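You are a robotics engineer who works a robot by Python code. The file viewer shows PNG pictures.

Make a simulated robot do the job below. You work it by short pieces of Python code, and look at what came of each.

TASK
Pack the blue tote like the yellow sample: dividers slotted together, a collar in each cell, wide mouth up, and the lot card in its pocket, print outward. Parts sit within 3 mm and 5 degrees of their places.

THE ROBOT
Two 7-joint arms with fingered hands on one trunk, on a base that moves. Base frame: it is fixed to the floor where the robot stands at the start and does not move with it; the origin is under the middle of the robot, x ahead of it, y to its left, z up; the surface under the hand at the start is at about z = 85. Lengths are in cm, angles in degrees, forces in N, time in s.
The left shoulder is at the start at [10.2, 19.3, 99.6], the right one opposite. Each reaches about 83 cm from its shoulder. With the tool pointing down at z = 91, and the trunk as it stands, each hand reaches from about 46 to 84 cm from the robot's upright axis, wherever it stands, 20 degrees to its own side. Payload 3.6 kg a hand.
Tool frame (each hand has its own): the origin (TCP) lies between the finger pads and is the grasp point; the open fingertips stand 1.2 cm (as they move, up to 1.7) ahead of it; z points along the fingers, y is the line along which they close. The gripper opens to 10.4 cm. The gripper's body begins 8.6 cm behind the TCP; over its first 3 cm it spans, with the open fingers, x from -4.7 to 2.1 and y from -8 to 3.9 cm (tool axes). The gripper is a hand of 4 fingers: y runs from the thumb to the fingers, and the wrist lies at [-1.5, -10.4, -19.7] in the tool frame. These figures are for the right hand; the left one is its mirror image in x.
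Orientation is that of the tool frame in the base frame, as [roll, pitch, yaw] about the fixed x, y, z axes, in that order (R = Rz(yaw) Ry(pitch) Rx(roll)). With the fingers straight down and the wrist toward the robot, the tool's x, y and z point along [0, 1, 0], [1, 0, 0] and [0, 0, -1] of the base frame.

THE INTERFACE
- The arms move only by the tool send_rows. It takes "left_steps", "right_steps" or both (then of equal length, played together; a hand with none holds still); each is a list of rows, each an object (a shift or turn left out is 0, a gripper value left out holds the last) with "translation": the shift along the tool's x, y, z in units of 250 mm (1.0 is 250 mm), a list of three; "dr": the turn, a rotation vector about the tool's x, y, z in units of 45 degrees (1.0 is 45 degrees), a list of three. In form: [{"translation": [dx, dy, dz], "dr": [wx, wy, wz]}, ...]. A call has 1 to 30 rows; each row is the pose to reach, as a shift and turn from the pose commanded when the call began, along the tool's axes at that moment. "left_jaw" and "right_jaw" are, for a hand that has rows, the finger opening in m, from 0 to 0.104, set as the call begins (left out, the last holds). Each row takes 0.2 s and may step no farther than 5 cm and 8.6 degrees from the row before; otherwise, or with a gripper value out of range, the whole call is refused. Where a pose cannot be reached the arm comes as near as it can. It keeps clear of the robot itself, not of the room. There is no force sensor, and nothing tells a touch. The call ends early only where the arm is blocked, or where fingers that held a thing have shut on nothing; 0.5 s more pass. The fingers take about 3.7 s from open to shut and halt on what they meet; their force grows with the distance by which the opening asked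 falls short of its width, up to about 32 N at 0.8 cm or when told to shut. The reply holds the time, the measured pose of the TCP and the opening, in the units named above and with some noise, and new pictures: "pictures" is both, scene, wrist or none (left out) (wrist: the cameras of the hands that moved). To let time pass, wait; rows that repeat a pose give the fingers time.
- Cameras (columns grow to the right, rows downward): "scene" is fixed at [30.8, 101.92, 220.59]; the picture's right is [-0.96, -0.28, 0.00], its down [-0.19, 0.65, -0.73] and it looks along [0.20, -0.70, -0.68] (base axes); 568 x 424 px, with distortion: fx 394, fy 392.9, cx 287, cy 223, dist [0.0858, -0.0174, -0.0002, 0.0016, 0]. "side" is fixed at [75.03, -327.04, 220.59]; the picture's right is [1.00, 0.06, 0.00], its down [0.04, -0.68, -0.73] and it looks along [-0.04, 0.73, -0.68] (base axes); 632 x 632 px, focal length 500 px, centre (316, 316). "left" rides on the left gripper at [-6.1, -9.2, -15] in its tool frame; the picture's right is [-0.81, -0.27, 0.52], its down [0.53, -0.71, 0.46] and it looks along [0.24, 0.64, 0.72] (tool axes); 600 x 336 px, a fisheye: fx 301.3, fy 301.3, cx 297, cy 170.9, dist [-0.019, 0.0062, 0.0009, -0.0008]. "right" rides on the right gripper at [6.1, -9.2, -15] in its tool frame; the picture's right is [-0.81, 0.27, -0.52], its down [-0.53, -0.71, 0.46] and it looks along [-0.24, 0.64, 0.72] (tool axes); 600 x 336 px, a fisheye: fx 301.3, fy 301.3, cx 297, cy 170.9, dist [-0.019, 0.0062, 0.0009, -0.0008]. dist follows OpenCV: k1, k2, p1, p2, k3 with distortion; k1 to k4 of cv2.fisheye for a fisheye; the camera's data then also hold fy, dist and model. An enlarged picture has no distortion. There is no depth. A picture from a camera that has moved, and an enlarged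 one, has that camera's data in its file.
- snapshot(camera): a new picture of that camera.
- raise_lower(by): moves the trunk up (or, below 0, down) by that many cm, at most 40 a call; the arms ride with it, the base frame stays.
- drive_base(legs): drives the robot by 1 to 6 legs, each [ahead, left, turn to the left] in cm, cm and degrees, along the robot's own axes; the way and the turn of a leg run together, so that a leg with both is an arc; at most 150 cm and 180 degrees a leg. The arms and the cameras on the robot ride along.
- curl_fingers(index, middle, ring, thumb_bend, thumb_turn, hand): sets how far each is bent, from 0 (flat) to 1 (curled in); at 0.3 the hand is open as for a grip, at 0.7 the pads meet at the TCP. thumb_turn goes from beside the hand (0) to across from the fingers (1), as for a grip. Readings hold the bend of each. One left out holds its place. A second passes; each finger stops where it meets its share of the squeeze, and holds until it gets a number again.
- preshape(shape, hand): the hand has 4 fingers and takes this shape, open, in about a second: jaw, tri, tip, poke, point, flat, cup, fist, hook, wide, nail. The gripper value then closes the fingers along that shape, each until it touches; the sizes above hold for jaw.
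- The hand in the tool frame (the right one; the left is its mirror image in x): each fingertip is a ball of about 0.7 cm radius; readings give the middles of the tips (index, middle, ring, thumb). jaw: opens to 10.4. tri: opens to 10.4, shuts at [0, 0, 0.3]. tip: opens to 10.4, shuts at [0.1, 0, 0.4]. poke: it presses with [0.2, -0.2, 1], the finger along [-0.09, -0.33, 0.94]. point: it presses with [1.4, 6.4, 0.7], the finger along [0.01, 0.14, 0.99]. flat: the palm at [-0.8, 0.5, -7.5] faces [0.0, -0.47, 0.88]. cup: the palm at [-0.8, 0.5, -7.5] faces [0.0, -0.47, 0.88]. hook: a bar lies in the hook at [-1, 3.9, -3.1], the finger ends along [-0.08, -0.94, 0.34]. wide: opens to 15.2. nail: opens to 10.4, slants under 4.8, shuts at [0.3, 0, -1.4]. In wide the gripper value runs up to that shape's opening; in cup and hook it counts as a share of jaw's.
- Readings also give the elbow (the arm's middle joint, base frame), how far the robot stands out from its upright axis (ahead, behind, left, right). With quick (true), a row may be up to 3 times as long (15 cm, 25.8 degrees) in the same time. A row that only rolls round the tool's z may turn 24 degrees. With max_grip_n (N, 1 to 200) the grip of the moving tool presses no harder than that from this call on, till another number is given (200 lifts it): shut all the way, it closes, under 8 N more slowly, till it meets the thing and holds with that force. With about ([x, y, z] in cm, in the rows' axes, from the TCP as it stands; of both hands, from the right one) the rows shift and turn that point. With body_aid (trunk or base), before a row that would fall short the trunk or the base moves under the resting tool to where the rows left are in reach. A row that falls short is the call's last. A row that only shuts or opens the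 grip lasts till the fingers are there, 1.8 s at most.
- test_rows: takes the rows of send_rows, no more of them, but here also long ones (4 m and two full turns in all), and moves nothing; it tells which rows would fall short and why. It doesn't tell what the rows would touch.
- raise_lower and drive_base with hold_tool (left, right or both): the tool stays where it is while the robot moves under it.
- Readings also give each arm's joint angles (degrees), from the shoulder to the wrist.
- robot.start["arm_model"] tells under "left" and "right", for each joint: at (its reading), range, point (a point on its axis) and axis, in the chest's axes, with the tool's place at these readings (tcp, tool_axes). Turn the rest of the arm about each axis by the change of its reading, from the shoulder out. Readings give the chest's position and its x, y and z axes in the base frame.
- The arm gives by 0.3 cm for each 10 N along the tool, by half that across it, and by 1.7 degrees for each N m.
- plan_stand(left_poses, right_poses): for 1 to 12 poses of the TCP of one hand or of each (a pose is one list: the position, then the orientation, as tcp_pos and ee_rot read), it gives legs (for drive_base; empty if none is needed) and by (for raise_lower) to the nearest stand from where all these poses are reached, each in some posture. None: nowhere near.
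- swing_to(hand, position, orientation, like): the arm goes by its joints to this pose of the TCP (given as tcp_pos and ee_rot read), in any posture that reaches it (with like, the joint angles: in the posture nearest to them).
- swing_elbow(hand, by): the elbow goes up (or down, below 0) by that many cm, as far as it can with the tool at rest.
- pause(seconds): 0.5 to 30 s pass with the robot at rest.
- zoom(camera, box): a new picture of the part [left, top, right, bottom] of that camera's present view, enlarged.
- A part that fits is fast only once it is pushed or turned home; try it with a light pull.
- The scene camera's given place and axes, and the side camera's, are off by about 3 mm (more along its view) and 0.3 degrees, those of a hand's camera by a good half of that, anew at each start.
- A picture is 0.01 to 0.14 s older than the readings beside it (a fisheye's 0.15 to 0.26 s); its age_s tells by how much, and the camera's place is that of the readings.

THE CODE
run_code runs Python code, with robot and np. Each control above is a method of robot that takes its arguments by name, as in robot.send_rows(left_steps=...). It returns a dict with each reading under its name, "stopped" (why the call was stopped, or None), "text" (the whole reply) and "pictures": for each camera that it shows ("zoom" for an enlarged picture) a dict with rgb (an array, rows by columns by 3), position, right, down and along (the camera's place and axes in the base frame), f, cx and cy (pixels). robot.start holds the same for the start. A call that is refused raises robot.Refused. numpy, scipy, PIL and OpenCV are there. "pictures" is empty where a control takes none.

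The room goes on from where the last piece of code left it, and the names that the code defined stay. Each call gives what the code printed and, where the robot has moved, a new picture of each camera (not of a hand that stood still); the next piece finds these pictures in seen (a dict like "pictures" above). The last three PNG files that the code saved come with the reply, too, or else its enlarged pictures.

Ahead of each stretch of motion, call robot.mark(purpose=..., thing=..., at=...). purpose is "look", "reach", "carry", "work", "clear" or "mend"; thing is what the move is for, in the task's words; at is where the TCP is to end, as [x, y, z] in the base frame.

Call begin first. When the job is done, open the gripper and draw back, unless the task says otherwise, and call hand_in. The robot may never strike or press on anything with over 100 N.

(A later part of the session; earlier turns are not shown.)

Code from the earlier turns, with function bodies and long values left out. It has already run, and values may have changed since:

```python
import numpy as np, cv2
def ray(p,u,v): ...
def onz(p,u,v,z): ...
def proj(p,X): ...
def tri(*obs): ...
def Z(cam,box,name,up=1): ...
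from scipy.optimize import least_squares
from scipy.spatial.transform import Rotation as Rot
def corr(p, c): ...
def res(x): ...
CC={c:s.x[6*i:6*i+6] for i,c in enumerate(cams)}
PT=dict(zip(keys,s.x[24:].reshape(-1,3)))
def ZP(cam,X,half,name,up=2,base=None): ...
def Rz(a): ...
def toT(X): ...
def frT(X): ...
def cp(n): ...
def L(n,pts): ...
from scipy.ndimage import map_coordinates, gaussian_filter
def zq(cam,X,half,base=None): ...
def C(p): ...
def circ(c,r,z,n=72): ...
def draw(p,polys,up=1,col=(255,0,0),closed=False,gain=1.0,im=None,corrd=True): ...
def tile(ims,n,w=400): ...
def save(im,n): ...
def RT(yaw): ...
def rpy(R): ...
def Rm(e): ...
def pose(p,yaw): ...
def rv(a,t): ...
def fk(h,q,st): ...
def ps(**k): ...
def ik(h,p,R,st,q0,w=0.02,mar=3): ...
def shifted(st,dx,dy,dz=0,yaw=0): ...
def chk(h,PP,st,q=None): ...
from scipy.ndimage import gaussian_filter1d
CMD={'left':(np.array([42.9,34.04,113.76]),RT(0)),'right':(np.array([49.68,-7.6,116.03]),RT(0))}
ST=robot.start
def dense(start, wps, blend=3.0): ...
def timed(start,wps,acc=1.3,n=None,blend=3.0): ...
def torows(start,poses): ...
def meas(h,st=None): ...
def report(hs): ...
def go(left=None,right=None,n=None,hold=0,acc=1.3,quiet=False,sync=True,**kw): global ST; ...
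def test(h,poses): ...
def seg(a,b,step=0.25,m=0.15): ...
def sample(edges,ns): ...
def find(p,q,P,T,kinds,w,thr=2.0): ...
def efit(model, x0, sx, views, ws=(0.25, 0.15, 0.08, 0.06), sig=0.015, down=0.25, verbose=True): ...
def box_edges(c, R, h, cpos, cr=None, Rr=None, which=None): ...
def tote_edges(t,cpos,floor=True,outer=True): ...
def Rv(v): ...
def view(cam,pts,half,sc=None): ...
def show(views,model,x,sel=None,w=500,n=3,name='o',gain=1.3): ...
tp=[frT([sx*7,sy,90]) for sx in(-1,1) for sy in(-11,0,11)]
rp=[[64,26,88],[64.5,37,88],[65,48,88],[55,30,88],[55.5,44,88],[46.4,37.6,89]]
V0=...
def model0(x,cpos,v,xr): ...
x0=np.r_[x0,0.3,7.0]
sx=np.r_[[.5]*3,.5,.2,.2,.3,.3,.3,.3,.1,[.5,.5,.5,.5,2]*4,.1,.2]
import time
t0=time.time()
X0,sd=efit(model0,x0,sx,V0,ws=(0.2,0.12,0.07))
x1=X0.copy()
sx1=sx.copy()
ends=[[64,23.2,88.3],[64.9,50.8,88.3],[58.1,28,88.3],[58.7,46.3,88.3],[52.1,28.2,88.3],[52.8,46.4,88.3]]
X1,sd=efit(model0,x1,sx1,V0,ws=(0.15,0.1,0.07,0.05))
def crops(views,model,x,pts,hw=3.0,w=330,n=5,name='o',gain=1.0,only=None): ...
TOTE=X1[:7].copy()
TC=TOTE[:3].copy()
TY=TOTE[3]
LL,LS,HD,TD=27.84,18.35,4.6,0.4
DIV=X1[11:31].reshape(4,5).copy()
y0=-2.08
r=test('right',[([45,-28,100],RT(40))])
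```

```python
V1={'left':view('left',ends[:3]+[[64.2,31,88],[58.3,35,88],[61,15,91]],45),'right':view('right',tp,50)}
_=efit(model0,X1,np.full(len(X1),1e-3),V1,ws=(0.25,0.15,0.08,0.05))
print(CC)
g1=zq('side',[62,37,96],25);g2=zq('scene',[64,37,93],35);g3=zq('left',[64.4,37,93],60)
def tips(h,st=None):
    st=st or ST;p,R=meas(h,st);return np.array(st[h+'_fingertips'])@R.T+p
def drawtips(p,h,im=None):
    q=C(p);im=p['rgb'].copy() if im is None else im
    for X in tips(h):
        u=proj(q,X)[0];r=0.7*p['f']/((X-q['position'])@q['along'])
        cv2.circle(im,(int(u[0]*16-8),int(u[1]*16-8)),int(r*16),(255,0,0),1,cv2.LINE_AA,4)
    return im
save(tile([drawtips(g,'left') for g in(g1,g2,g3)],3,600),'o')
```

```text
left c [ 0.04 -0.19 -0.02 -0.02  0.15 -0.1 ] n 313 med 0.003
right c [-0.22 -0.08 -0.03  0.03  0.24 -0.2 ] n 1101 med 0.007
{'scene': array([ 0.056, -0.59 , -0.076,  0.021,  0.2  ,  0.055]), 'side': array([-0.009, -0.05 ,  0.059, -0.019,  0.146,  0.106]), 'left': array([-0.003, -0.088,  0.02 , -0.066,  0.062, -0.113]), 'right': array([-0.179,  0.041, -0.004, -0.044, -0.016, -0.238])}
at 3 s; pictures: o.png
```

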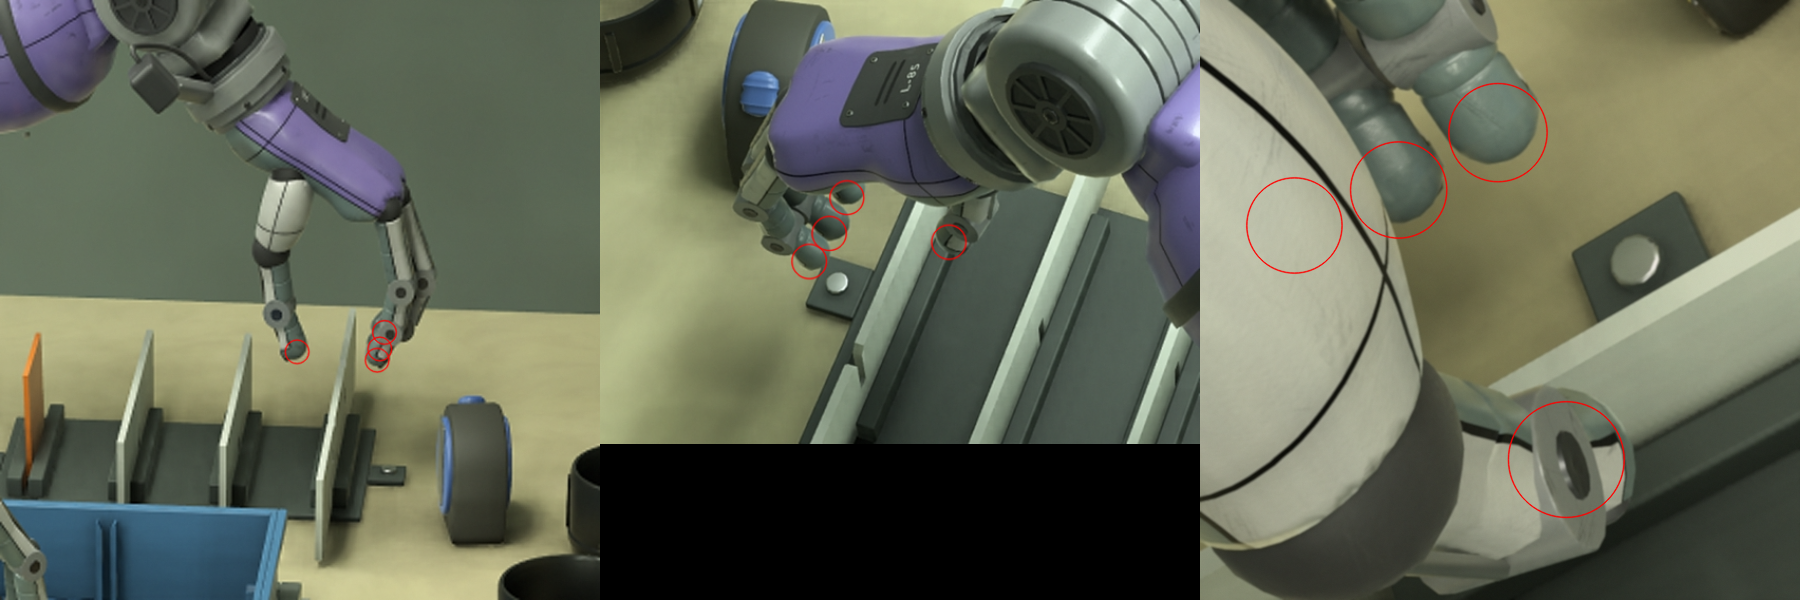

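```python
go(left=[([64.37,37,89.4],RT(y0),1.5)],left_jaw=0.02,quiet=True)
go(left=[],n=1,left_jaw=0.0)
print(ST['text'])
```

```text
rows 1
left tcp [64.43 37.06 89.38] rot [-179.9, -0.1, 87.5] err [ 0.06  0.06 -0.02] [ 0.1   0.1  -0.42] open 0.02
  tips [[-0.57, 0.55, 0.25], [1.23, 0.51, 0.31], [2.81, 0.49, -0.03], [-0.02, -0.69, 0.11]] bend [0.71, 0.71, 0.7, 0.69, 1.0]
  q [131.9, 62.6, -78.0, 82.5, 78.5, -70.3, 18.0] elbow [27.04, 45.78, 101.31]
t 6.0 chest [8.67, -0.17, 100.9] base [0.2, -0.09, -0.2] stopped None
time: 6.0
left_tcp_pos: [64.43, 37.06, 89.38]
left_ee_rot: [-179.9, -0.1, 87.5]
left_opening: 0.02
left_shape: jaw
left_bend: [0.71, 0.71, 0.7, 0.69, 1.0]
left_fingertips: [[-0.57, 0.55, 0.25], [1.23, 0.51, 0.31], [2.81, 0.49, -0.03], [-0.02, -0.69, 0.11]]
left_joint angles: [131.9, 62.6, -78.0, 82.5, 78.5, -70.3, 18.0]
left_elbow: [27.04, 45.78, 101.31]
right_tcp_pos: [44.85, -28.07, 100.0]
right_ee_rot: [179.9, -0.1, 129.9]
right_opening: 10.4
right_shape: jaw
right_bend: [0.3, 0.3, 0.3, 0.3, 0.97]
right_fingertips: [[0.56, 5.81, 0.31], [-1.01, 5.88, 0.4], [-2.73, 5.94, -0.05], [-0.04, -5.94, 0.27]]
right_joint angles: [126.9, 76.5, -47.5, 113.2, 106.9, -90.4, 2.5]
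right_elbow: [19.51, -49.05, 101.76]
left joints allow a turn about the tool's z of: [60.0, -120.0]
trunk travel left (down, up): [-22.4, 31.2]
robot x, y, heading: [0.2, -0.09, -0.2]
stands out: [69.2, 29.4, 52.1, 56.2]
chest position: [8.67, -0.17, 100.9]
chest axes: [[0.7868, 0.0, -0.6171], [0.0001, 1.0, 0.0], [0.6171, -0.0001, 0.7868]]
at 6 s; pictures: scene, left, side
```

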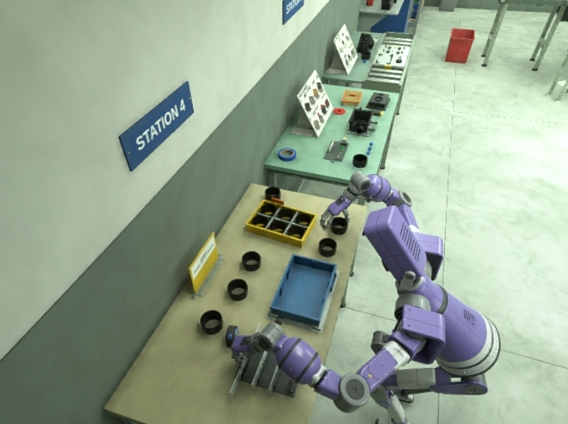

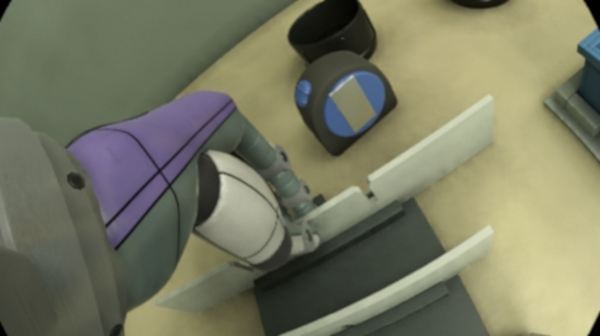

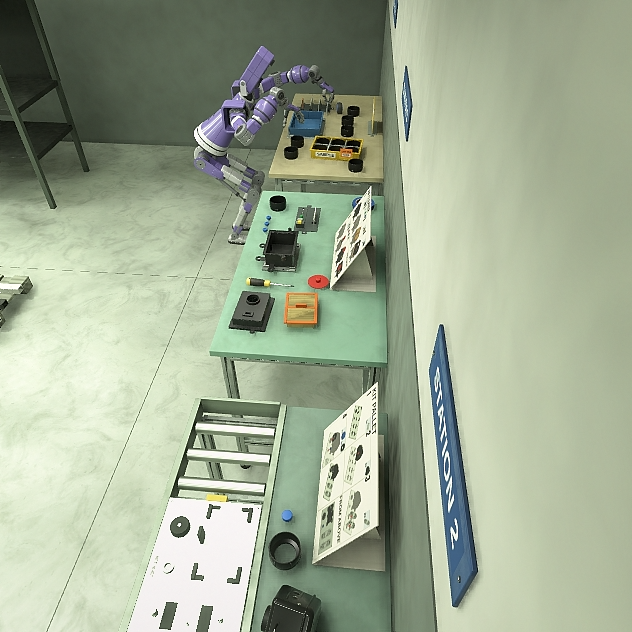

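```python
robot.mark(purpose='carry',thing='long divider',at=[51.6,1.52,89.8])
go(left=[([64.37,37,91.5],RT(y0),1.0,0),([64.37,37,98.5],RT(y0),3,3.5),([51.6,1.52,98.5],RT(y0),4,2),([51.6,1.52,96.8],RT(y0),1.5)])
```

```text
rows 16
left tcp [51.54  1.49 96.8 ] rot [-179.9, -0.1, 87.9] err [-0.06 -0.03  0.  ] [ 0.1   0.1  -0.02] open 0.02
  tips [[-0.62, 0.7, 0.31], [1.0, 0.43, 0.27], [2.69, 0.1, -0.14], [-0.07, -0.67, 0.21]] bend [0.7, 0.71, 0.72, 0.69, 1.0]
  q [146.3, 27.6, -78.2, 111.3, 75.7, -97.4, 79.2] elbow [37.3, 31.3, 109.22]
t 9.6 chest [8.65, -0.17, 100.91] base [0.2, -0.09, -0.2] stopped None
at 10 s; pictures: scene, left, side
```

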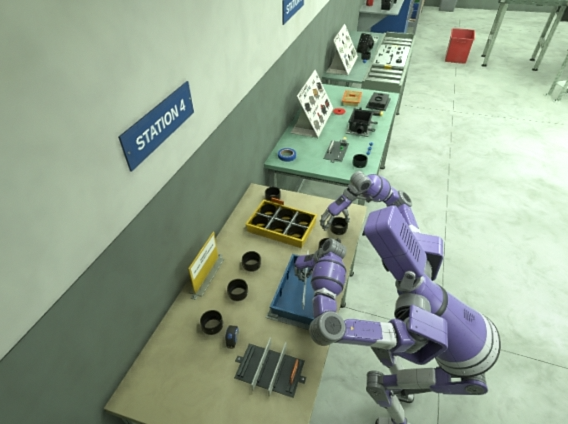

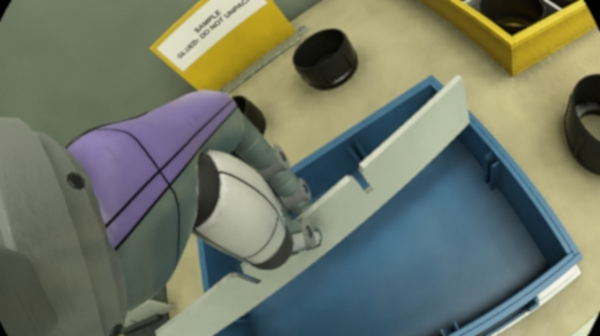

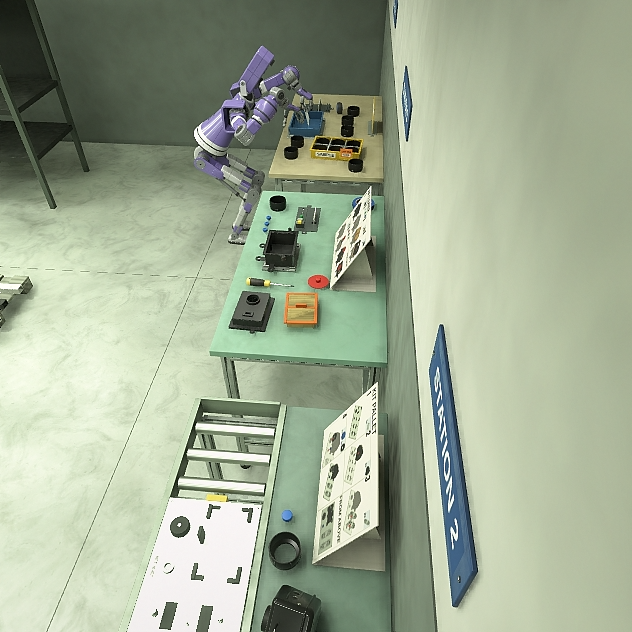

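```python
r=robot.snapshot(camera='left');print(r['text'])
def plate_edges(y,yr,Rb,L,H,t,cpos,slots=()):
    R=Rv(y[3:6])@Rb;Rr=Rv(yr[3:6])@Rb
    return box_edges(y[:3],R,[t/2,L/2,H/2],cpos,yr[:3],Rr)
def mk_model(Rb,L,H=HD,t=TD,floor=True):
    def m(x,cpos,v,xr): return tote_edges(TOTE,cpos,floor=floor)+plate_edges(x,xr,Rb,L,H,t,cpos)
    return m
mL=mk_model(Rz(TY),LL)
p,R=meas('left');xg=np.r_[p+[0,0,1.1-2.3],0,0,10]
dp=[xg[:3]+Rz(8)@[0,s,0] for s in(-12,-5,5,12)]
V2={'left':view('left',dp+tp[:2]+tp[3:5],50),'right':view('right',dp+tp,45),'scene':view('scene',[[52,-6,92],[52,10,92]],35),'side':view('side',[[52,1,92]],28)}
show(V2,mL,xg,sel=[('left',0),('left',3),('right',0),('right',2),('scene',0),('side',0)])
r=robot.snapshot(camera='left');print(r['text'])
```

```text
taken
taken
at 10 s; pictures: o.png
```

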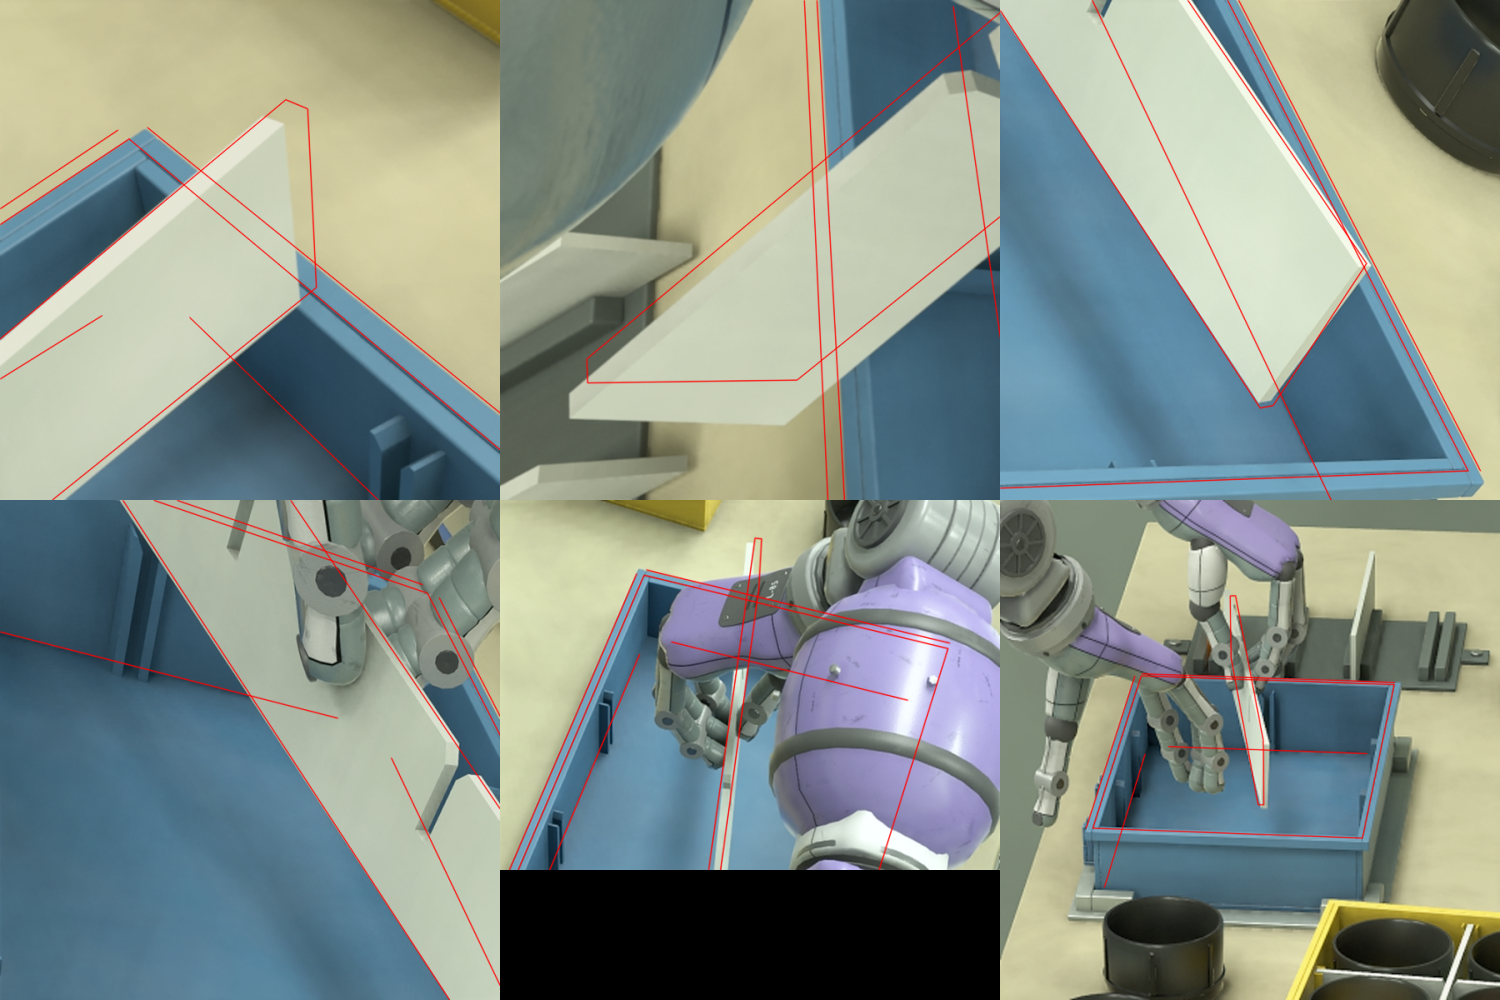

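```python
xg2=xg.copy();xg2[5]=11.2;xg2[1]+=0.1
SXP=[.5,.5,.5,3,5,3]
xd,sd=efit(mL,xg2,SXP,V2,ws=(0.4,0.25,0.15,0.08,0.05))
print(xd,sd,toT(xd[:3]))
def pends(x,Rb,L): return [x[:3]+Rv(x[3:6])@Rb@[0,s*L/2,0] for s in(-1,1)]
crops(V2,mL,xd,pends(xd,Rz(TY),LL),n=4,w=330,hw=3.5)
print({k:v for k,v in r.items() if k!='pictures'})
```

```text
left c [-0.12 -0.22  0.01 -0.02  0.07 -0.09] n 639 med 0.005
right c [-0.23  0.17 -0.23  0.02  0.17 -0.24] n 1790 med 0.006
scene c [ 0.06 -0.59 -0.08  0.02  0.2   0.06] n 916 med 0.019
side c [-0.01 -0.05  0.06 -0.02  0.15  0.11] n 724 med 0.015
[51.428  1.638 95.733  1.367  2.651 11.901] [0.007 0.011 0.011 0.052 0.088 0.036] [-0.171  0.113 95.733]
{'stopped': None, 'text': 'taken', 'taken': ''}
at 10 s; pictures: o.png
```

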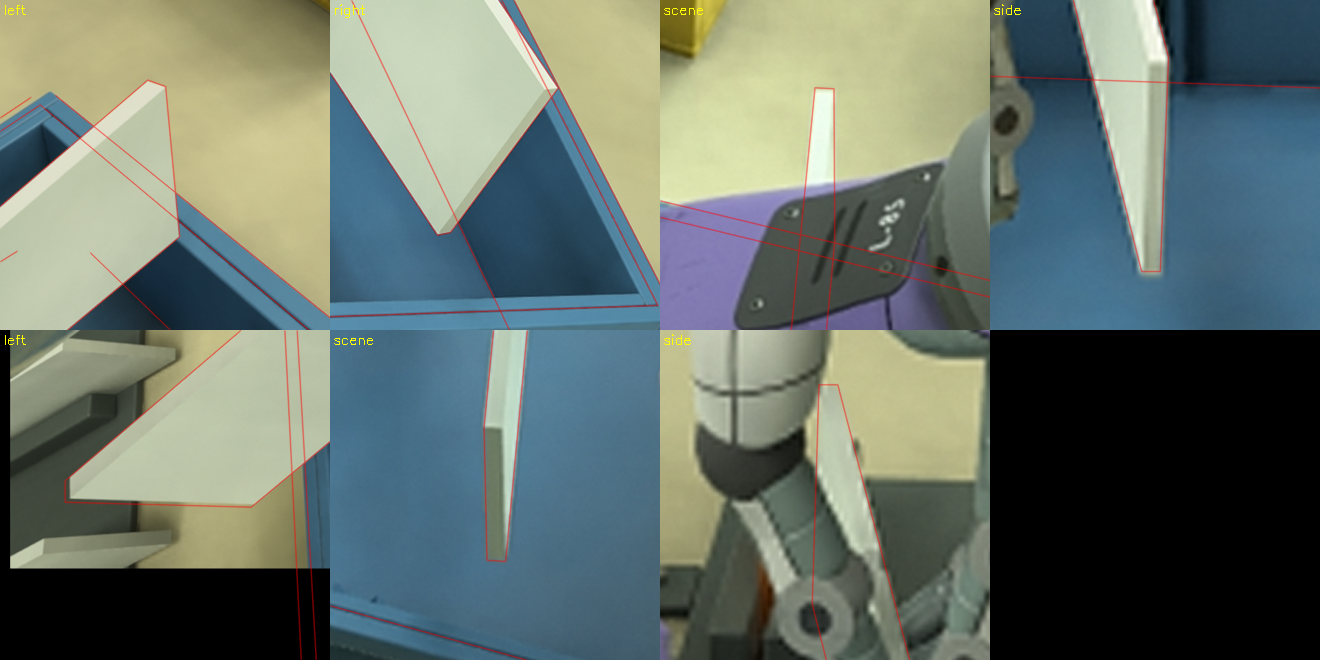

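```python
def plate_views(x,Rb,L,cams_=('left','right','scene','side')):
    R=Rv(x[3:6])@Rb
    dp=[x[:3]+R@[0,s*L/2,0] for s in(-0.9,-0.35,0.35,0.9)];V={}
    for c in cams_:
        if c=='left': V[c]=view('left',dp+tp,50)
        if c=='right': V[c]=view('right',dp+tp,45)
        if c=='scene': V[c]=view('scene',[dp[0],dp[3],frT([5,-10,90]),frT([5,10,90])],28)
        if c=='side': V[c]=view('side',[[52,1,92]],28)
    return V
V2=plate_views(xd,Rz(TY),LL)
def mLf(x,cpos,v,xr): return tote_edges(TOTE,cpos)+plate_edges(x,xr,Rz(TY),x[6],HD,TD,cpos)
xd2,sd=efit(mLf,np.r_[xd,LL-0.1],SXP+[0.2],V2,ws=(0.15,0.1,0.06,0.04))
print(xd2,sd,toT(xd2[:3]))
crops(V2,mLf,xd2,pends(xd,Rz(TY),LL),n=4,w=330,hw=3.5)
```

```text
left c [-0.04 -0.16 -0.05 -0.15  0.03 -0.06] n 429 med 0.011
right c [-0.16  0.15 -0.26 -0.04  0.09 -0.24] n 1777 med 0.005
scene c [ 0.06 -0.59 -0.08  0.02  0.2   0.06] n 1243 med 0.013
side c [-0.01 -0.05  0.06 -0.02  0.15  0.11] n 728 med 0.015
[51.405  1.698 95.766  1.27   2.704 11.805 28.058] [0.007 0.027 0.012 0.052 0.09  0.028 0.053] [-0.197  0.173 95.766]
at 10 s; pictures: o.png
```

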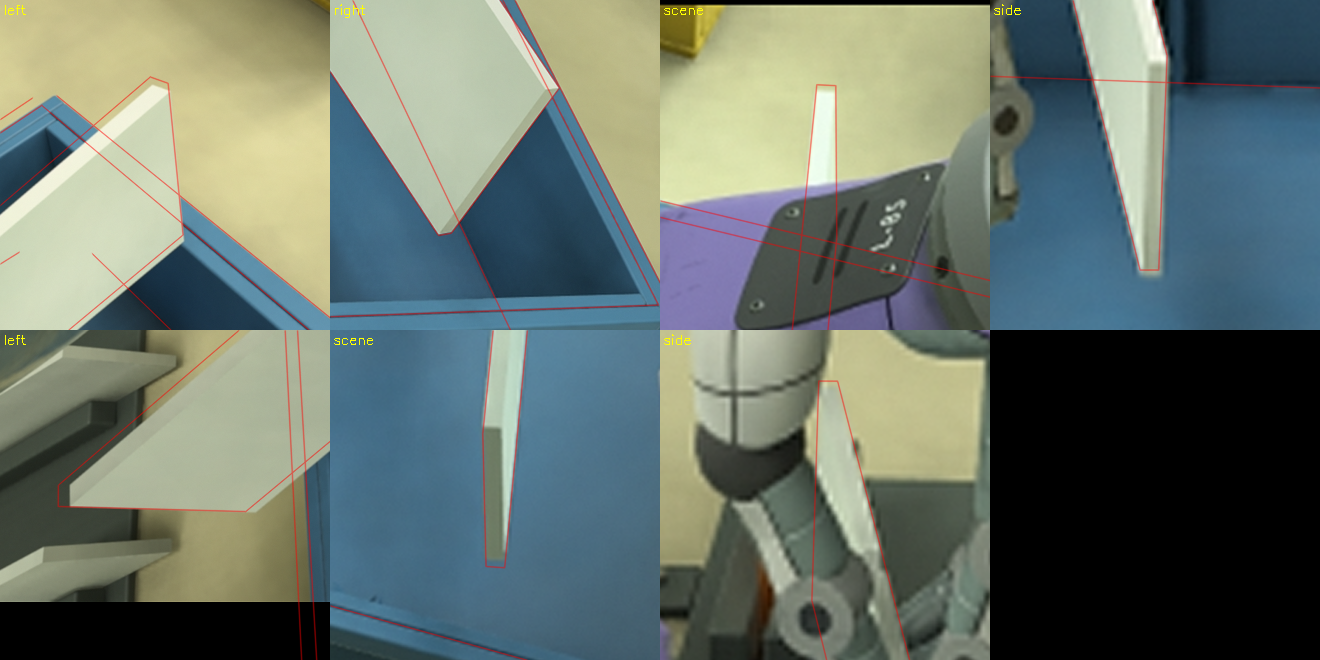

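```python
def efit(model,x0,sx,views,ws=(0.25,0.15,0.08,0.06),sig=0.015,down=0.3,verbose=True,xi=None):
    x0=np.array(x0,float);sx=np.array(sx,float);names=[v for v in views if views[v]['imgs']];n=len(x0)
    z0=np.r_[x0,np.concatenate([views[v]['c0'] for v in names])];sz=np.r_[sx,np.concatenate([views[v]['sc'] for v in names])]
    z=np.r_[x0 if xi is None else xi,np.concatenate([views[v].get('c',views[v]['c0']) for v in names])]
    for w in ws:
        D=[]
        for i,v in enumerate(names):
            c=z[n+6*i:n+6*i+6];cpos=corr(views[v]['imgs'][0],c)['position'];xr=z[:n].copy()
            E=model(z[:n],cpos,v,xr)
            if not E: D.append(None);continue
            ns=[len(e[0]) if e[2][0]=='c' else max(4,int(9*np.sqrt(np.linalg.norm(e[1]-e[0])))) for e in E]
            P,T=sample(E,ns);kinds=sum([[e[2]]*k for e,k in zip(E,ns)],[])
            F=[find(p,corr(p,c),P,T,kinds,w,thr=1.2) for p in views[v]['imgs']]
            # keep each sample once (finest picture), as a ray in the camera's axes
            best={}
            for p,(idx,uv,nn,sc) in zip(views[v]['imgs'],F):
                for a,b,cc_,d in zip(idx,uv,nn,sc):
                    if a not in best or d>best[a][3]: best[a]=((b-[p['cx'],p['cy']])/p['f'],cc_,d/p['f'],d)
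            if not best: D.append(None);continue
            idx=np.array(list(best));B=[np.array([best[a][k] for a in idx]) for k in range(4)]
            D.append((cpos,ns,xr,idx,B))
        def f(y,raw=False):
            zz=z0+y*sz;r=[y];RR={}
            for i,v in enumerate(names):
                if D[i] is None: continue
                cpos,ns,xr,idx,(xy,nn,scn,sc)=D[i];P,T=sample(model(zz[:n],cpos,v,xr),ns);q=corr({k:views[v]['imgs'][0][k] for k in('position','right','down','along')},zz[n+6*i:n+6*i+6])
                q.update(f=1,cx=0,cy=0);e=((proj(q,P[idx])-xy)*nn).sum(1)/scn;RR[v]=e;u=e/np.sqrt(sig**2+(0.3/sc)**2+(w/4)**2)
                r.append(down*np.sign(u)*np.sqrt(2*np.log1p(u*u/2)))
            return RR if raw else np.concatenate(r)
        s=least_squares(f,(z-z0)/sz,max_nfev=15);z=z0+s.x*sz
    RR=f(s.x,True)
    for i,v in enumerate(names):
        views[v]['c']=z[n+6*i:n+6*i+6]
        if verbose and v in RR: print(v,'c',np.round(views[v]['c'],2),'n',len(RR[v]),'med %.3f'%np.median(np.abs(RR[v])),'posespread %.3f'%np.ptp([p['position'] for p in views[v]['imgs']],axis=0).max())
    sd=np.sqrt(np.diag(np.linalg.inv(s.jac.T@s.jac)))[:n]*sx
    return z[:n],sd
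def fresh(V,keys=None): return {k:{a:b for a,b in V[k].items() if a!='c'} for k in (keys or V)}
for ks in (['left'],['right','scene','side'],['left','scene','side'],['left','right','scene','side']):
    Vk=fresh(V2,ks);x,sd=efit(mLf,np.r_[xd,LL],SXP+[0.05],Vk,ws=(0.25,0.2,0.15,0.1,0.06));print(ks,x,sd)
crops(Vk,mLf,x,pends(xd,Rz(TY),LL),n=4,w=330,hw=3.5)
```

```text
left c [-0.01 -0.13 -0.06 -0.06 -0.02 -0.03] n 265 med 0.004 posespread 0.000
['left'] [51.324  1.583 95.637  1.473  2.729 11.933 27.84 ] [0.051 0.093 0.052 0.484 0.298 0.323 0.049]
right c [-0.19  0.17 -0.19  0.05  0.1  -0.24] n 320 med 0.007 posespread 0.000
scene c [ 0.06 -0.59 -0.08  0.02  0.2   0.05] n 348 med 0.015 posespread 0.000
side c [-0.01 -0.05  0.06 -0.02  0.15  0.11] n 345 med 0.018 posespread 0.000
['right', 'scene', 'side'] [51.435  1.634 95.729  1.327  2.771 11.828 27.836] [0.01  0.025 0.02  0.105 0.174 0.043 0.037]
left c [-0.03 -0.21  0.02 -0.05 -0.04 -0.01] n 270 med 0.007 posespread 0.000
scene c [ 0.06 -0.59 -0.08  0.02  0.2   0.05] n 346 med 0.015 posespread 0.000
side c [-0.01 -0.05  0.06 -0.02  0.15  0.11] n 343 med 0.013 posespread 0.000
['left', 'scene', 'side'] [51.44   1.6   95.633  1.384  2.802 11.834 27.845] [0.01  0.024 0.023 0.104 0.151 0.039 0.034]
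left c [-0.1  -0.22  0.01 -0.03  0.03 -0.08] n 261 med 0.007 posespread 0.000
right c [-0.23  0.17 -0.17  0.06  0.15 -0.27] n 308 med 0.009 posespread 0.000
scene c [ 0.06 -0.59 -0.08  0.02  0.2   0.05] n 348 med 0.015 posespread 0.000
side c [-0.01 -0.05  0.06 -0.02  0.15  0.11] n 344 med 0.018 posespread 0.000
['left', 'right', 'scene', 'side'] [51.437  1.624 95.703  1.261  2.712 11.82  27.808] [0.009 0.018 0.016 0.081 0.146 0.039 0.029]
at 10 s; pictures: o.png
```

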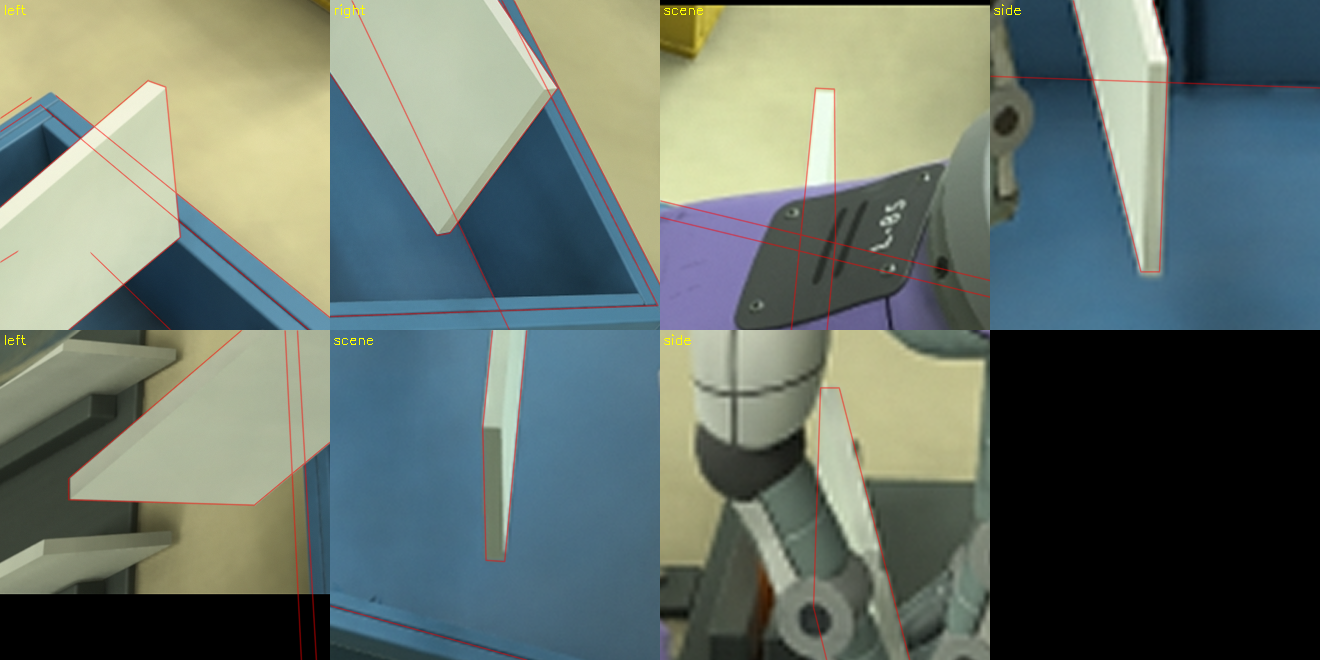

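```python
LL=27.82;mL=mk_model(Rz(TY),LL)
def aligned(h,x,target):
    D=Rv(x[3:6]).T;p,R=CMD[h]
    return np.array(target)+D@(p-x[:3]),D@R
tg=frT([0,0,94.15]);p,R=aligned('left',x,tg)
go(left=[(p,R,2.0)])
xg=np.r_[tg,0,0,0];V3=plate_views(xg,Rz(TY),LL)
x,sd=efit(mL,xg,SXP,V3,ws=(0.3,0.2,0.15,0.1,0.06));print(x,sd,toT(x[:3]))
crops(V3,mL,x,[e-[0,0,1.5] for e in pends(x,Rz(TY),LL)],n=4,w=330,hw=3.5)
```

```text
rows 5
left tcp [51.71  1.56 95.26] rot [177.0, 1.0, 76.0] err [0.03 0.15 0.  ] [-0.16 -0.11 -0.07] open 0.02
  tips [[-0.62, 0.7, 0.31], [1.0, 0.43, 0.27], [2.69, 0.1, -0.14], [-0.07, -0.67, 0.21]] bend [0.7, 0.71, 0.72, 0.69, 1.0]
  q [142.0, 32.7, -76.8, 116.4, 72.4, -88.7, 69.7] elbow [37.09, 33.72, 106.94]
t 11.1 chest [8.65, -0.16, 100.91] base [0.2, -0.09, -0.2] stopped None
left c [-0.01 -0.25 -0.06  0.08 -0.03 -0.26] n 302 med 0.010 posespread 0.000
right c [-0.18  0.16 -0.24  0.05  0.09 -0.19] n 335 med 0.012 posespread 0.000
scene c [ 0.06 -0.59 -0.08  0.02  0.2   0.05] n 356 med 0.017 posespread 0.000
side c [-0.01 -0.05  0.06 -0.02  0.15  0.11] n 341 med 0.014 posespread 0.000
[51.707  1.463 94.042 -0.232 -0.31  -0.324] [0.008 0.018 0.016 0.084 0.144 0.039] [ 0.114 -0.051 94.042]
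at 11 s; pictures: scene, left, side, o.png
```

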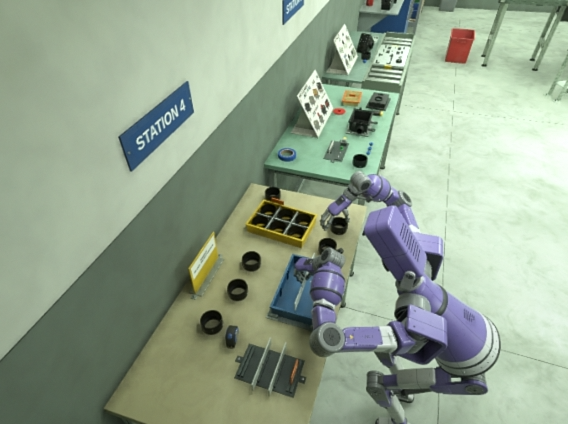

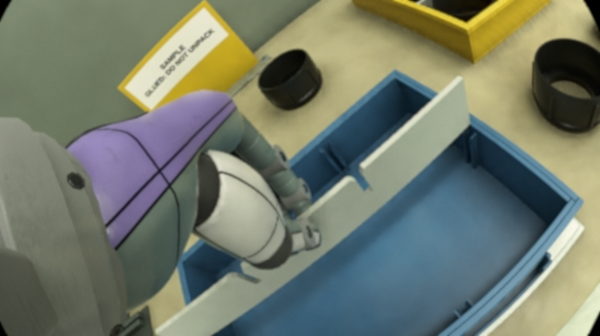

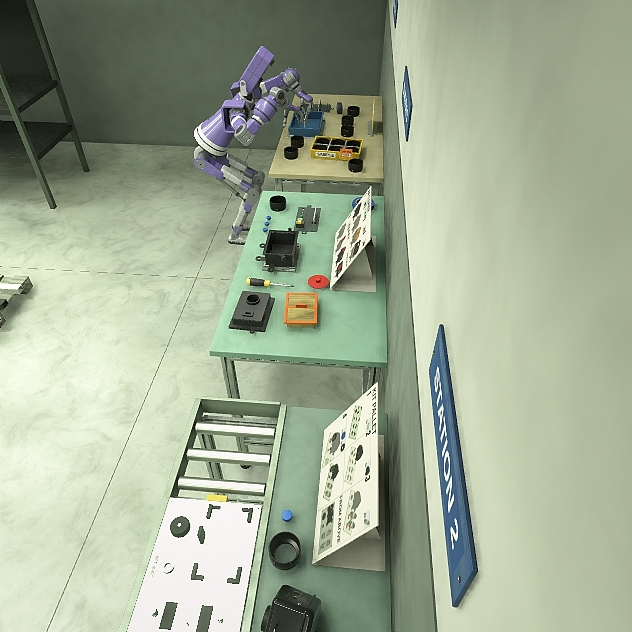

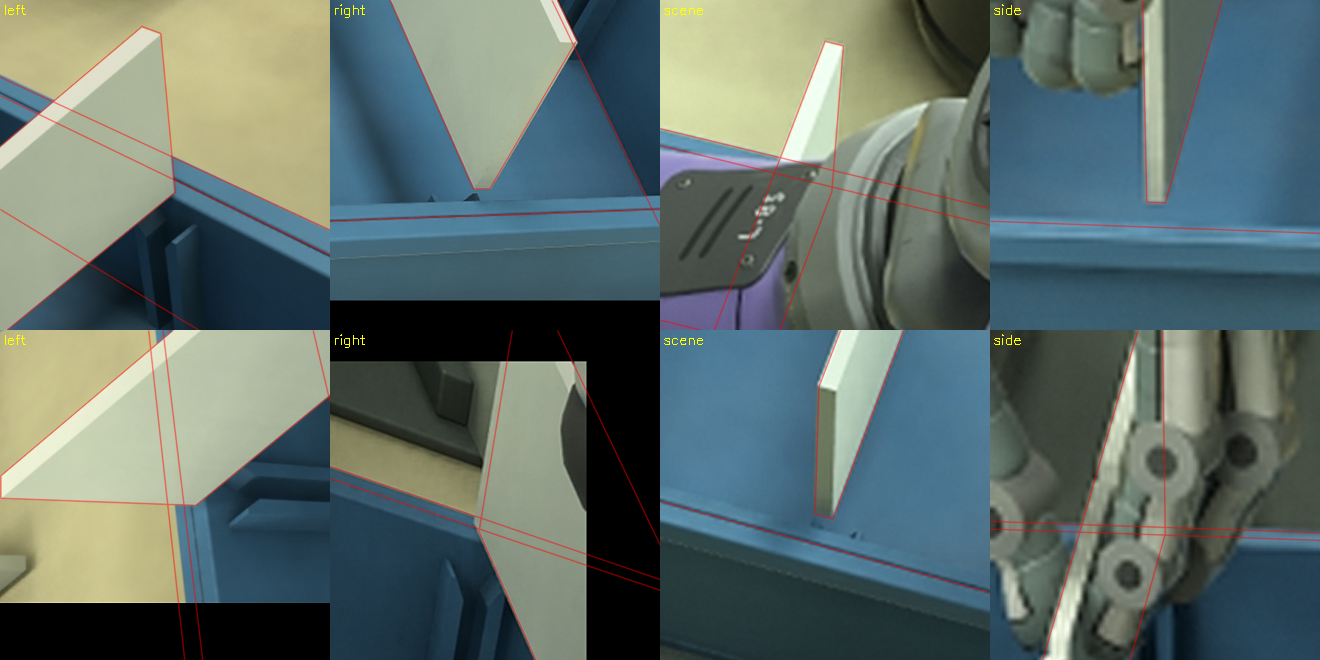

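```python
V3b=plate_views(x,Rz(TY),LL)
for ks in (['left'],['right','scene','side'],['left','scene','side'],['left','right']):
    Vk=fresh(V3b,ks);xx,sd=efit(mL,xg,SXP,Vk,ws=(0.25,0.2,0.15,0.1,0.06));print(ks,toT(xx[:3]),xx[3:],sd)
def tote_edges(t,cpos,floor=True,outer=True,ribs=True):
    cx,cy,zt,yaw,a,b,dep=t[:7];wi,wo,zo,zr,rd,pit=(t[7:13] if len(t)>7 else (.4,.48,-.02,-.75,.6,4.745))
    R=Rz(yaw);c=np.array([cx,cy,zt]);E=[]
    l=Rz(2.1)@(cpos-[51.65,1.46,91.38])
    def add(p,q,k='step'): E.append((c+R@p,c+R@q,k))
    for s in(-1,1):
        add([s*a,-b,0],[s*a,b,0],'dark');add([-a,s*b,0],[a,s*b,0],'dark')
        if s*l[0]<4:
            if floor:add([s*(a-wi),-b+2,-dep],[s*(a-wi),b-2,-dep])
            if outer:add([s*(a+wo),-b,zo],[s*(a+wo),b,zo])
        if s*l[0]>13: add([s*(a-wi+.02),-b+1,zo],[s*(a-wi+.02),b-1,zo])
        if s*l[1]<8:
            if floor:add([-a+2,s*(b-wi),-dep],[a-2,s*(b-wi),-dep])
            if outer:add([-a,s*(b+wo),zo],[a,s*(b+wo),zo])
        if s*l[1]>18: add([-a+1,s*(b-wi+.02),zo],[a-1,s*(b-wi+.02),zo])
    return E
VA={}
for n_,VV in (('0',V0),('1',V1),('2',V2),('3',V3b)):
    for k,v in VV.items():
        VA[n_+k]=dict(v)
def mAll(x,cpos,v,xr):
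    E=tote_edges(x[:13],cpos)
    if v[0] in'01':
        E+=plate_edges(x[14:20],xr[14:20],Rz(TY),x[13],HD,TD,cpos)
    if v[0]=='2': E+=plate_edges(x[20:26],xr[20:26],Rz(TY),x[13],HD,TD,cpos)
    if v[0]=='3': E+=plate_edges(x[26:32],xr[26:32],Rz(TY),x[13],HD,TD,cpos)
    return E
xa=np.r_[TOTE[:7],.4,.48,-.02,-.75,.6,4.745,LL,DIV[0,:3]-[0,0,2.3],0,0,0,51.437,1.624,95.703,1.261,2.712,11.82,x]
sa=np.r_[[.2]*3,.2,.1,.1,.1,.05,.05,.05,.01,.01,.01,.1,[.2]*3,[.05]*3,SXP,SXP]
XA,sd=efit(mAll,xa,sa,VA,ws=(0.15,0.1,0.06))
print(XA[:14],sd[:14]);print(XA[14:].reshape(3,6))
```

```text
left c [-0.07 -0.32 -0.14 -0.21 -0.12 -0.35] n 335 med 0.006 posespread 0.000
['left'] [ 0.066  0.01  94.139] [-0.035 -0.256  0.004] [0.03  0.098 0.04  0.486 0.272 0.333]
right c [-0.17  0.17 -0.24  0.06  0.08 -0.2 ] n 337 med 0.009 posespread 0.000
scene c [ 0.06 -0.59 -0.08  0.02  0.2   0.05] n 355 med 0.016 posespread 0.000
side c [-0.01 -0.05  0.06 -0.02  0.15  0.11] n 344 med 0.014 posespread 0.000
['right', 'scene', 'side'] [ 0.114 -0.094 94.037] [-0.314 -0.248 -0.368] [0.008 0.025 0.019 0.119 0.169 0.042]
left c [-0.09 -0.32 -0.09 -0.13 -0.01 -0.22] n 329 med 0.012 posespread 0.000
scene c [ 0.06 -0.59 -0.08  0.02  0.2   0.05] n 360 med 0.016 posespread 0.000
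side c [-0.01 -0.05  0.06 -0.02  0.15  0.11] n 344 med 0.013 posespread 0.000
['left', 'scene', 'side'] [ 0.11   0.023 94.112] [-0.194 -0.256 -0.335] [0.008 0.025 0.021 0.113 0.156 0.04 ]
left c [-0.04 -0.3  -0.14 -0.16 -0.17 -0.34] n 335 med 0.010 posespread 0.000
right c [-0.12  0.17 -0.23  0.07  0.03 -0.23] n 351 med 0.007 posespread 0.000
['left', 'right'] [ 0.074 -0.045 94.098] [ 0.206 -0.281  0.14 ] [0.017 0.018 0.02  0.097 0.209 0.068]
0scene c [ 0.17 -0.3   0.08  0.11  0.17  0.12] n 493 med 0.016 posespread 0.000
0side c [ 0.05 -0.31  0.19 -0.05  0.16  0.06] n 459 med 0.013 posespread 0.000
0left c [ 0.02 -0.07  0.07 -0.06  0.06 -0.12] n 477 med 0.009 posespread 0.000
0right c [-0.17  0.06  0.07 -0.04 -0.05 -0.23] n 535 med 0.008 posespread 0.000
1left c [ 0.06 -0.16  0.03  0.03  0.15 -0.12] n 114 med 0.003 posespread 0.000
1right c [-0.18 -0.08  0.   -0.02  0.18 -0.2 ] n 385 med 0.006 posespread 0.000
2left c [-0.08 -0.2   0.06 -0.02  0.03 -0.1 ] n 265 med 0.008 posespread 0.000
2right c [-0.22  0.18 -0.14  0.03  0.13 -0.27] n 389 med 0.008 posespread 0.000
2scene c [ 0.05 -0.58 -0.08  0.01  0.2   0.06] n 396 med 0.014 posespread 0.000
2side c [-0.01 -0.05  0.06 -0.02  0.15  0.11] n 426 med 0.016 posespread 0.000
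3left c [ 0.03 -0.23  0.09  0.02  0.11 -0.18] n 207 med 0.015 posespread 0.000
3right c [-0.19  0.19 -0.19  0.05  0.1  -0.23] n 414 med 0.006 posespread 0.000
3scene c [ 0.06 -0.58 -0.08  0.02  0.2   0.05] n 395 med 0.015 posespread 0.000
3side c [-0.01 -0.05  0.06 -0.02  0.15  0.11] n 427 med 0.016 posespread 0.000
[51.615  1.516 91.387 -2.067  9.669 14.412  5.15   0.391  0.482 -0.003
 -0.75   0.6    4.745 27.804] [0.019 0.023 0.026 0.022 0.004 0.007 0.01  0.005 0.007 0.009 0.01  0.01
 0.01  0.023]
[[64.379 36.983 88.149  0.022  0.005  0.005]
 [51.455  1.618 95.657  1.256  2.707 11.829]
 [51.727  1.423 93.964 -0.432 -0.238 -0.37 ]]
at 11 s; pictures: 264_zoom.png, 265_zoom.png, 267_zoom.png
```

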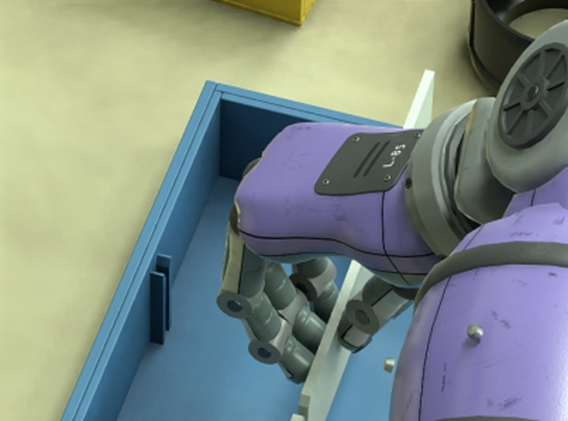

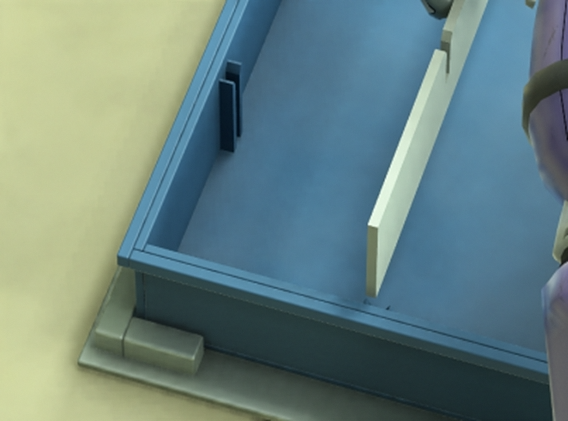

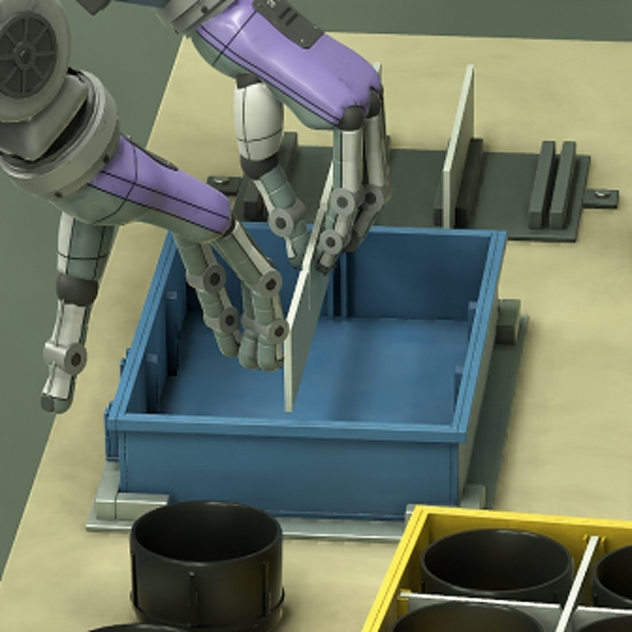

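```python
ST=robot.pause(seconds=0.5);report(['left','right'])
V3b=plate_views(x,Rz(TY),LL)
print([V3b[k]['imgs'][0]['age_s'] for k in V3b])
for ks in (['left'],['right','scene','side'],['left','scene','side'],['left','right'],['left','right','scene','side']):
    Vk=fresh(V3b,ks);xx,sd=efit(mL,xg,SXP,Vk,ws=(0.25,0.2,0.15,0.1,0.06),verbose=len(ks)==4);print(ks,toT(xx[:3]),xx[3:],sd)
crops(Vk,mL,xx,[e-[0,0,1.5] for e in pends(x,Rz(TY),LL)],n=4,w=330,hw=3.5)
```

```text
left tcp [51.71  1.51 95.26] rot [177.0, 1.0, 76.1] err [0.03 0.1  0.  ] [-0.16 -0.11  0.03] open 0.02
  tips [[-0.54, 0.54, 0.29], [1.0, 0.43, 0.27], [2.66, 0.25, 0.01], [-0.07, -0.67, 0.21]] bend [0.7, 0.71, 0.71, 0.69, 1.0]
  q [142.1, 32.5, -76.9, 116.3, 72.4, -88.9, 69.9] elbow [37.11, 33.65, 107.21]
right tcp [ 44.92 -28.13 100.01] rot [179.9, 0.0, 129.9] err [-0.08 -0.13  0.01] [ 0.06 -0.08 -0.1 ] open 10.4
  tips [[0.56, 5.81, 0.31], [-1.01, 5.88, 0.4], [-2.73, 5.94, -0.05], [-0.04, -5.94, 0.27]] bend [0.3, 0.3, 0.3, 0.3, 0.97]
  q [126.9, 76.5, -47.5, 113.2, 106.8, -90.5, 2.5] elbow [19.51, -49.05, 101.76]
t 11.6 chest [8.65, -0.17, 100.91] base [0.2, -0.09, -0.2] stopped None
[0.223, 0.17, 0.094, 0.074]
['left'] [-0.163  0.203 94.467] [-1.106 -1.119 -0.813] [0.037 0.112 0.052 0.559 0.303 0.372]
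['right', 'scene', 'side'] [ 0.104 -0.066 94.04 ] [-1.075 -0.146 -0.768] [0.008 0.02  0.016 0.091 0.166 0.038]
['left', 'scene', 'side'] [ 0.111 -0.076 94.072] [-1.017 -0.071 -0.785] [0.008 0.019 0.016 0.085 0.153 0.039]
['left', 'right'] [ 0.087 -0.081 94.068] [-1.016 -0.077 -0.739] [0.061 0.018 0.079 0.352 0.289 0.258]
left c [-0.01 -0.05 -0.05  0.02 -0.05 -0.1 ] n 338 med 0.006 posespread 0.000
right c [-0.13  0.16 -0.26  0.03  0.04 -0.21] n 440 med 0.008 posespread 0.000
scene c [ 0.06 -0.59 -0.08  0.02  0.2   0.05] n 390 med 0.013 posespread 0.000
side c [-0.01 -0.05  0.06 -0.02  0.15  0.11] n 437 med 0.012 posespread 0.000
['left', 'right', 'scene', 'side'] [ 0.103 -0.074 94.057] [-1.033 -0.086 -0.768] [0.007 0.014 0.013 0.07  0.139 0.035]
at 12 s; pictures: scene, side, o.png
```

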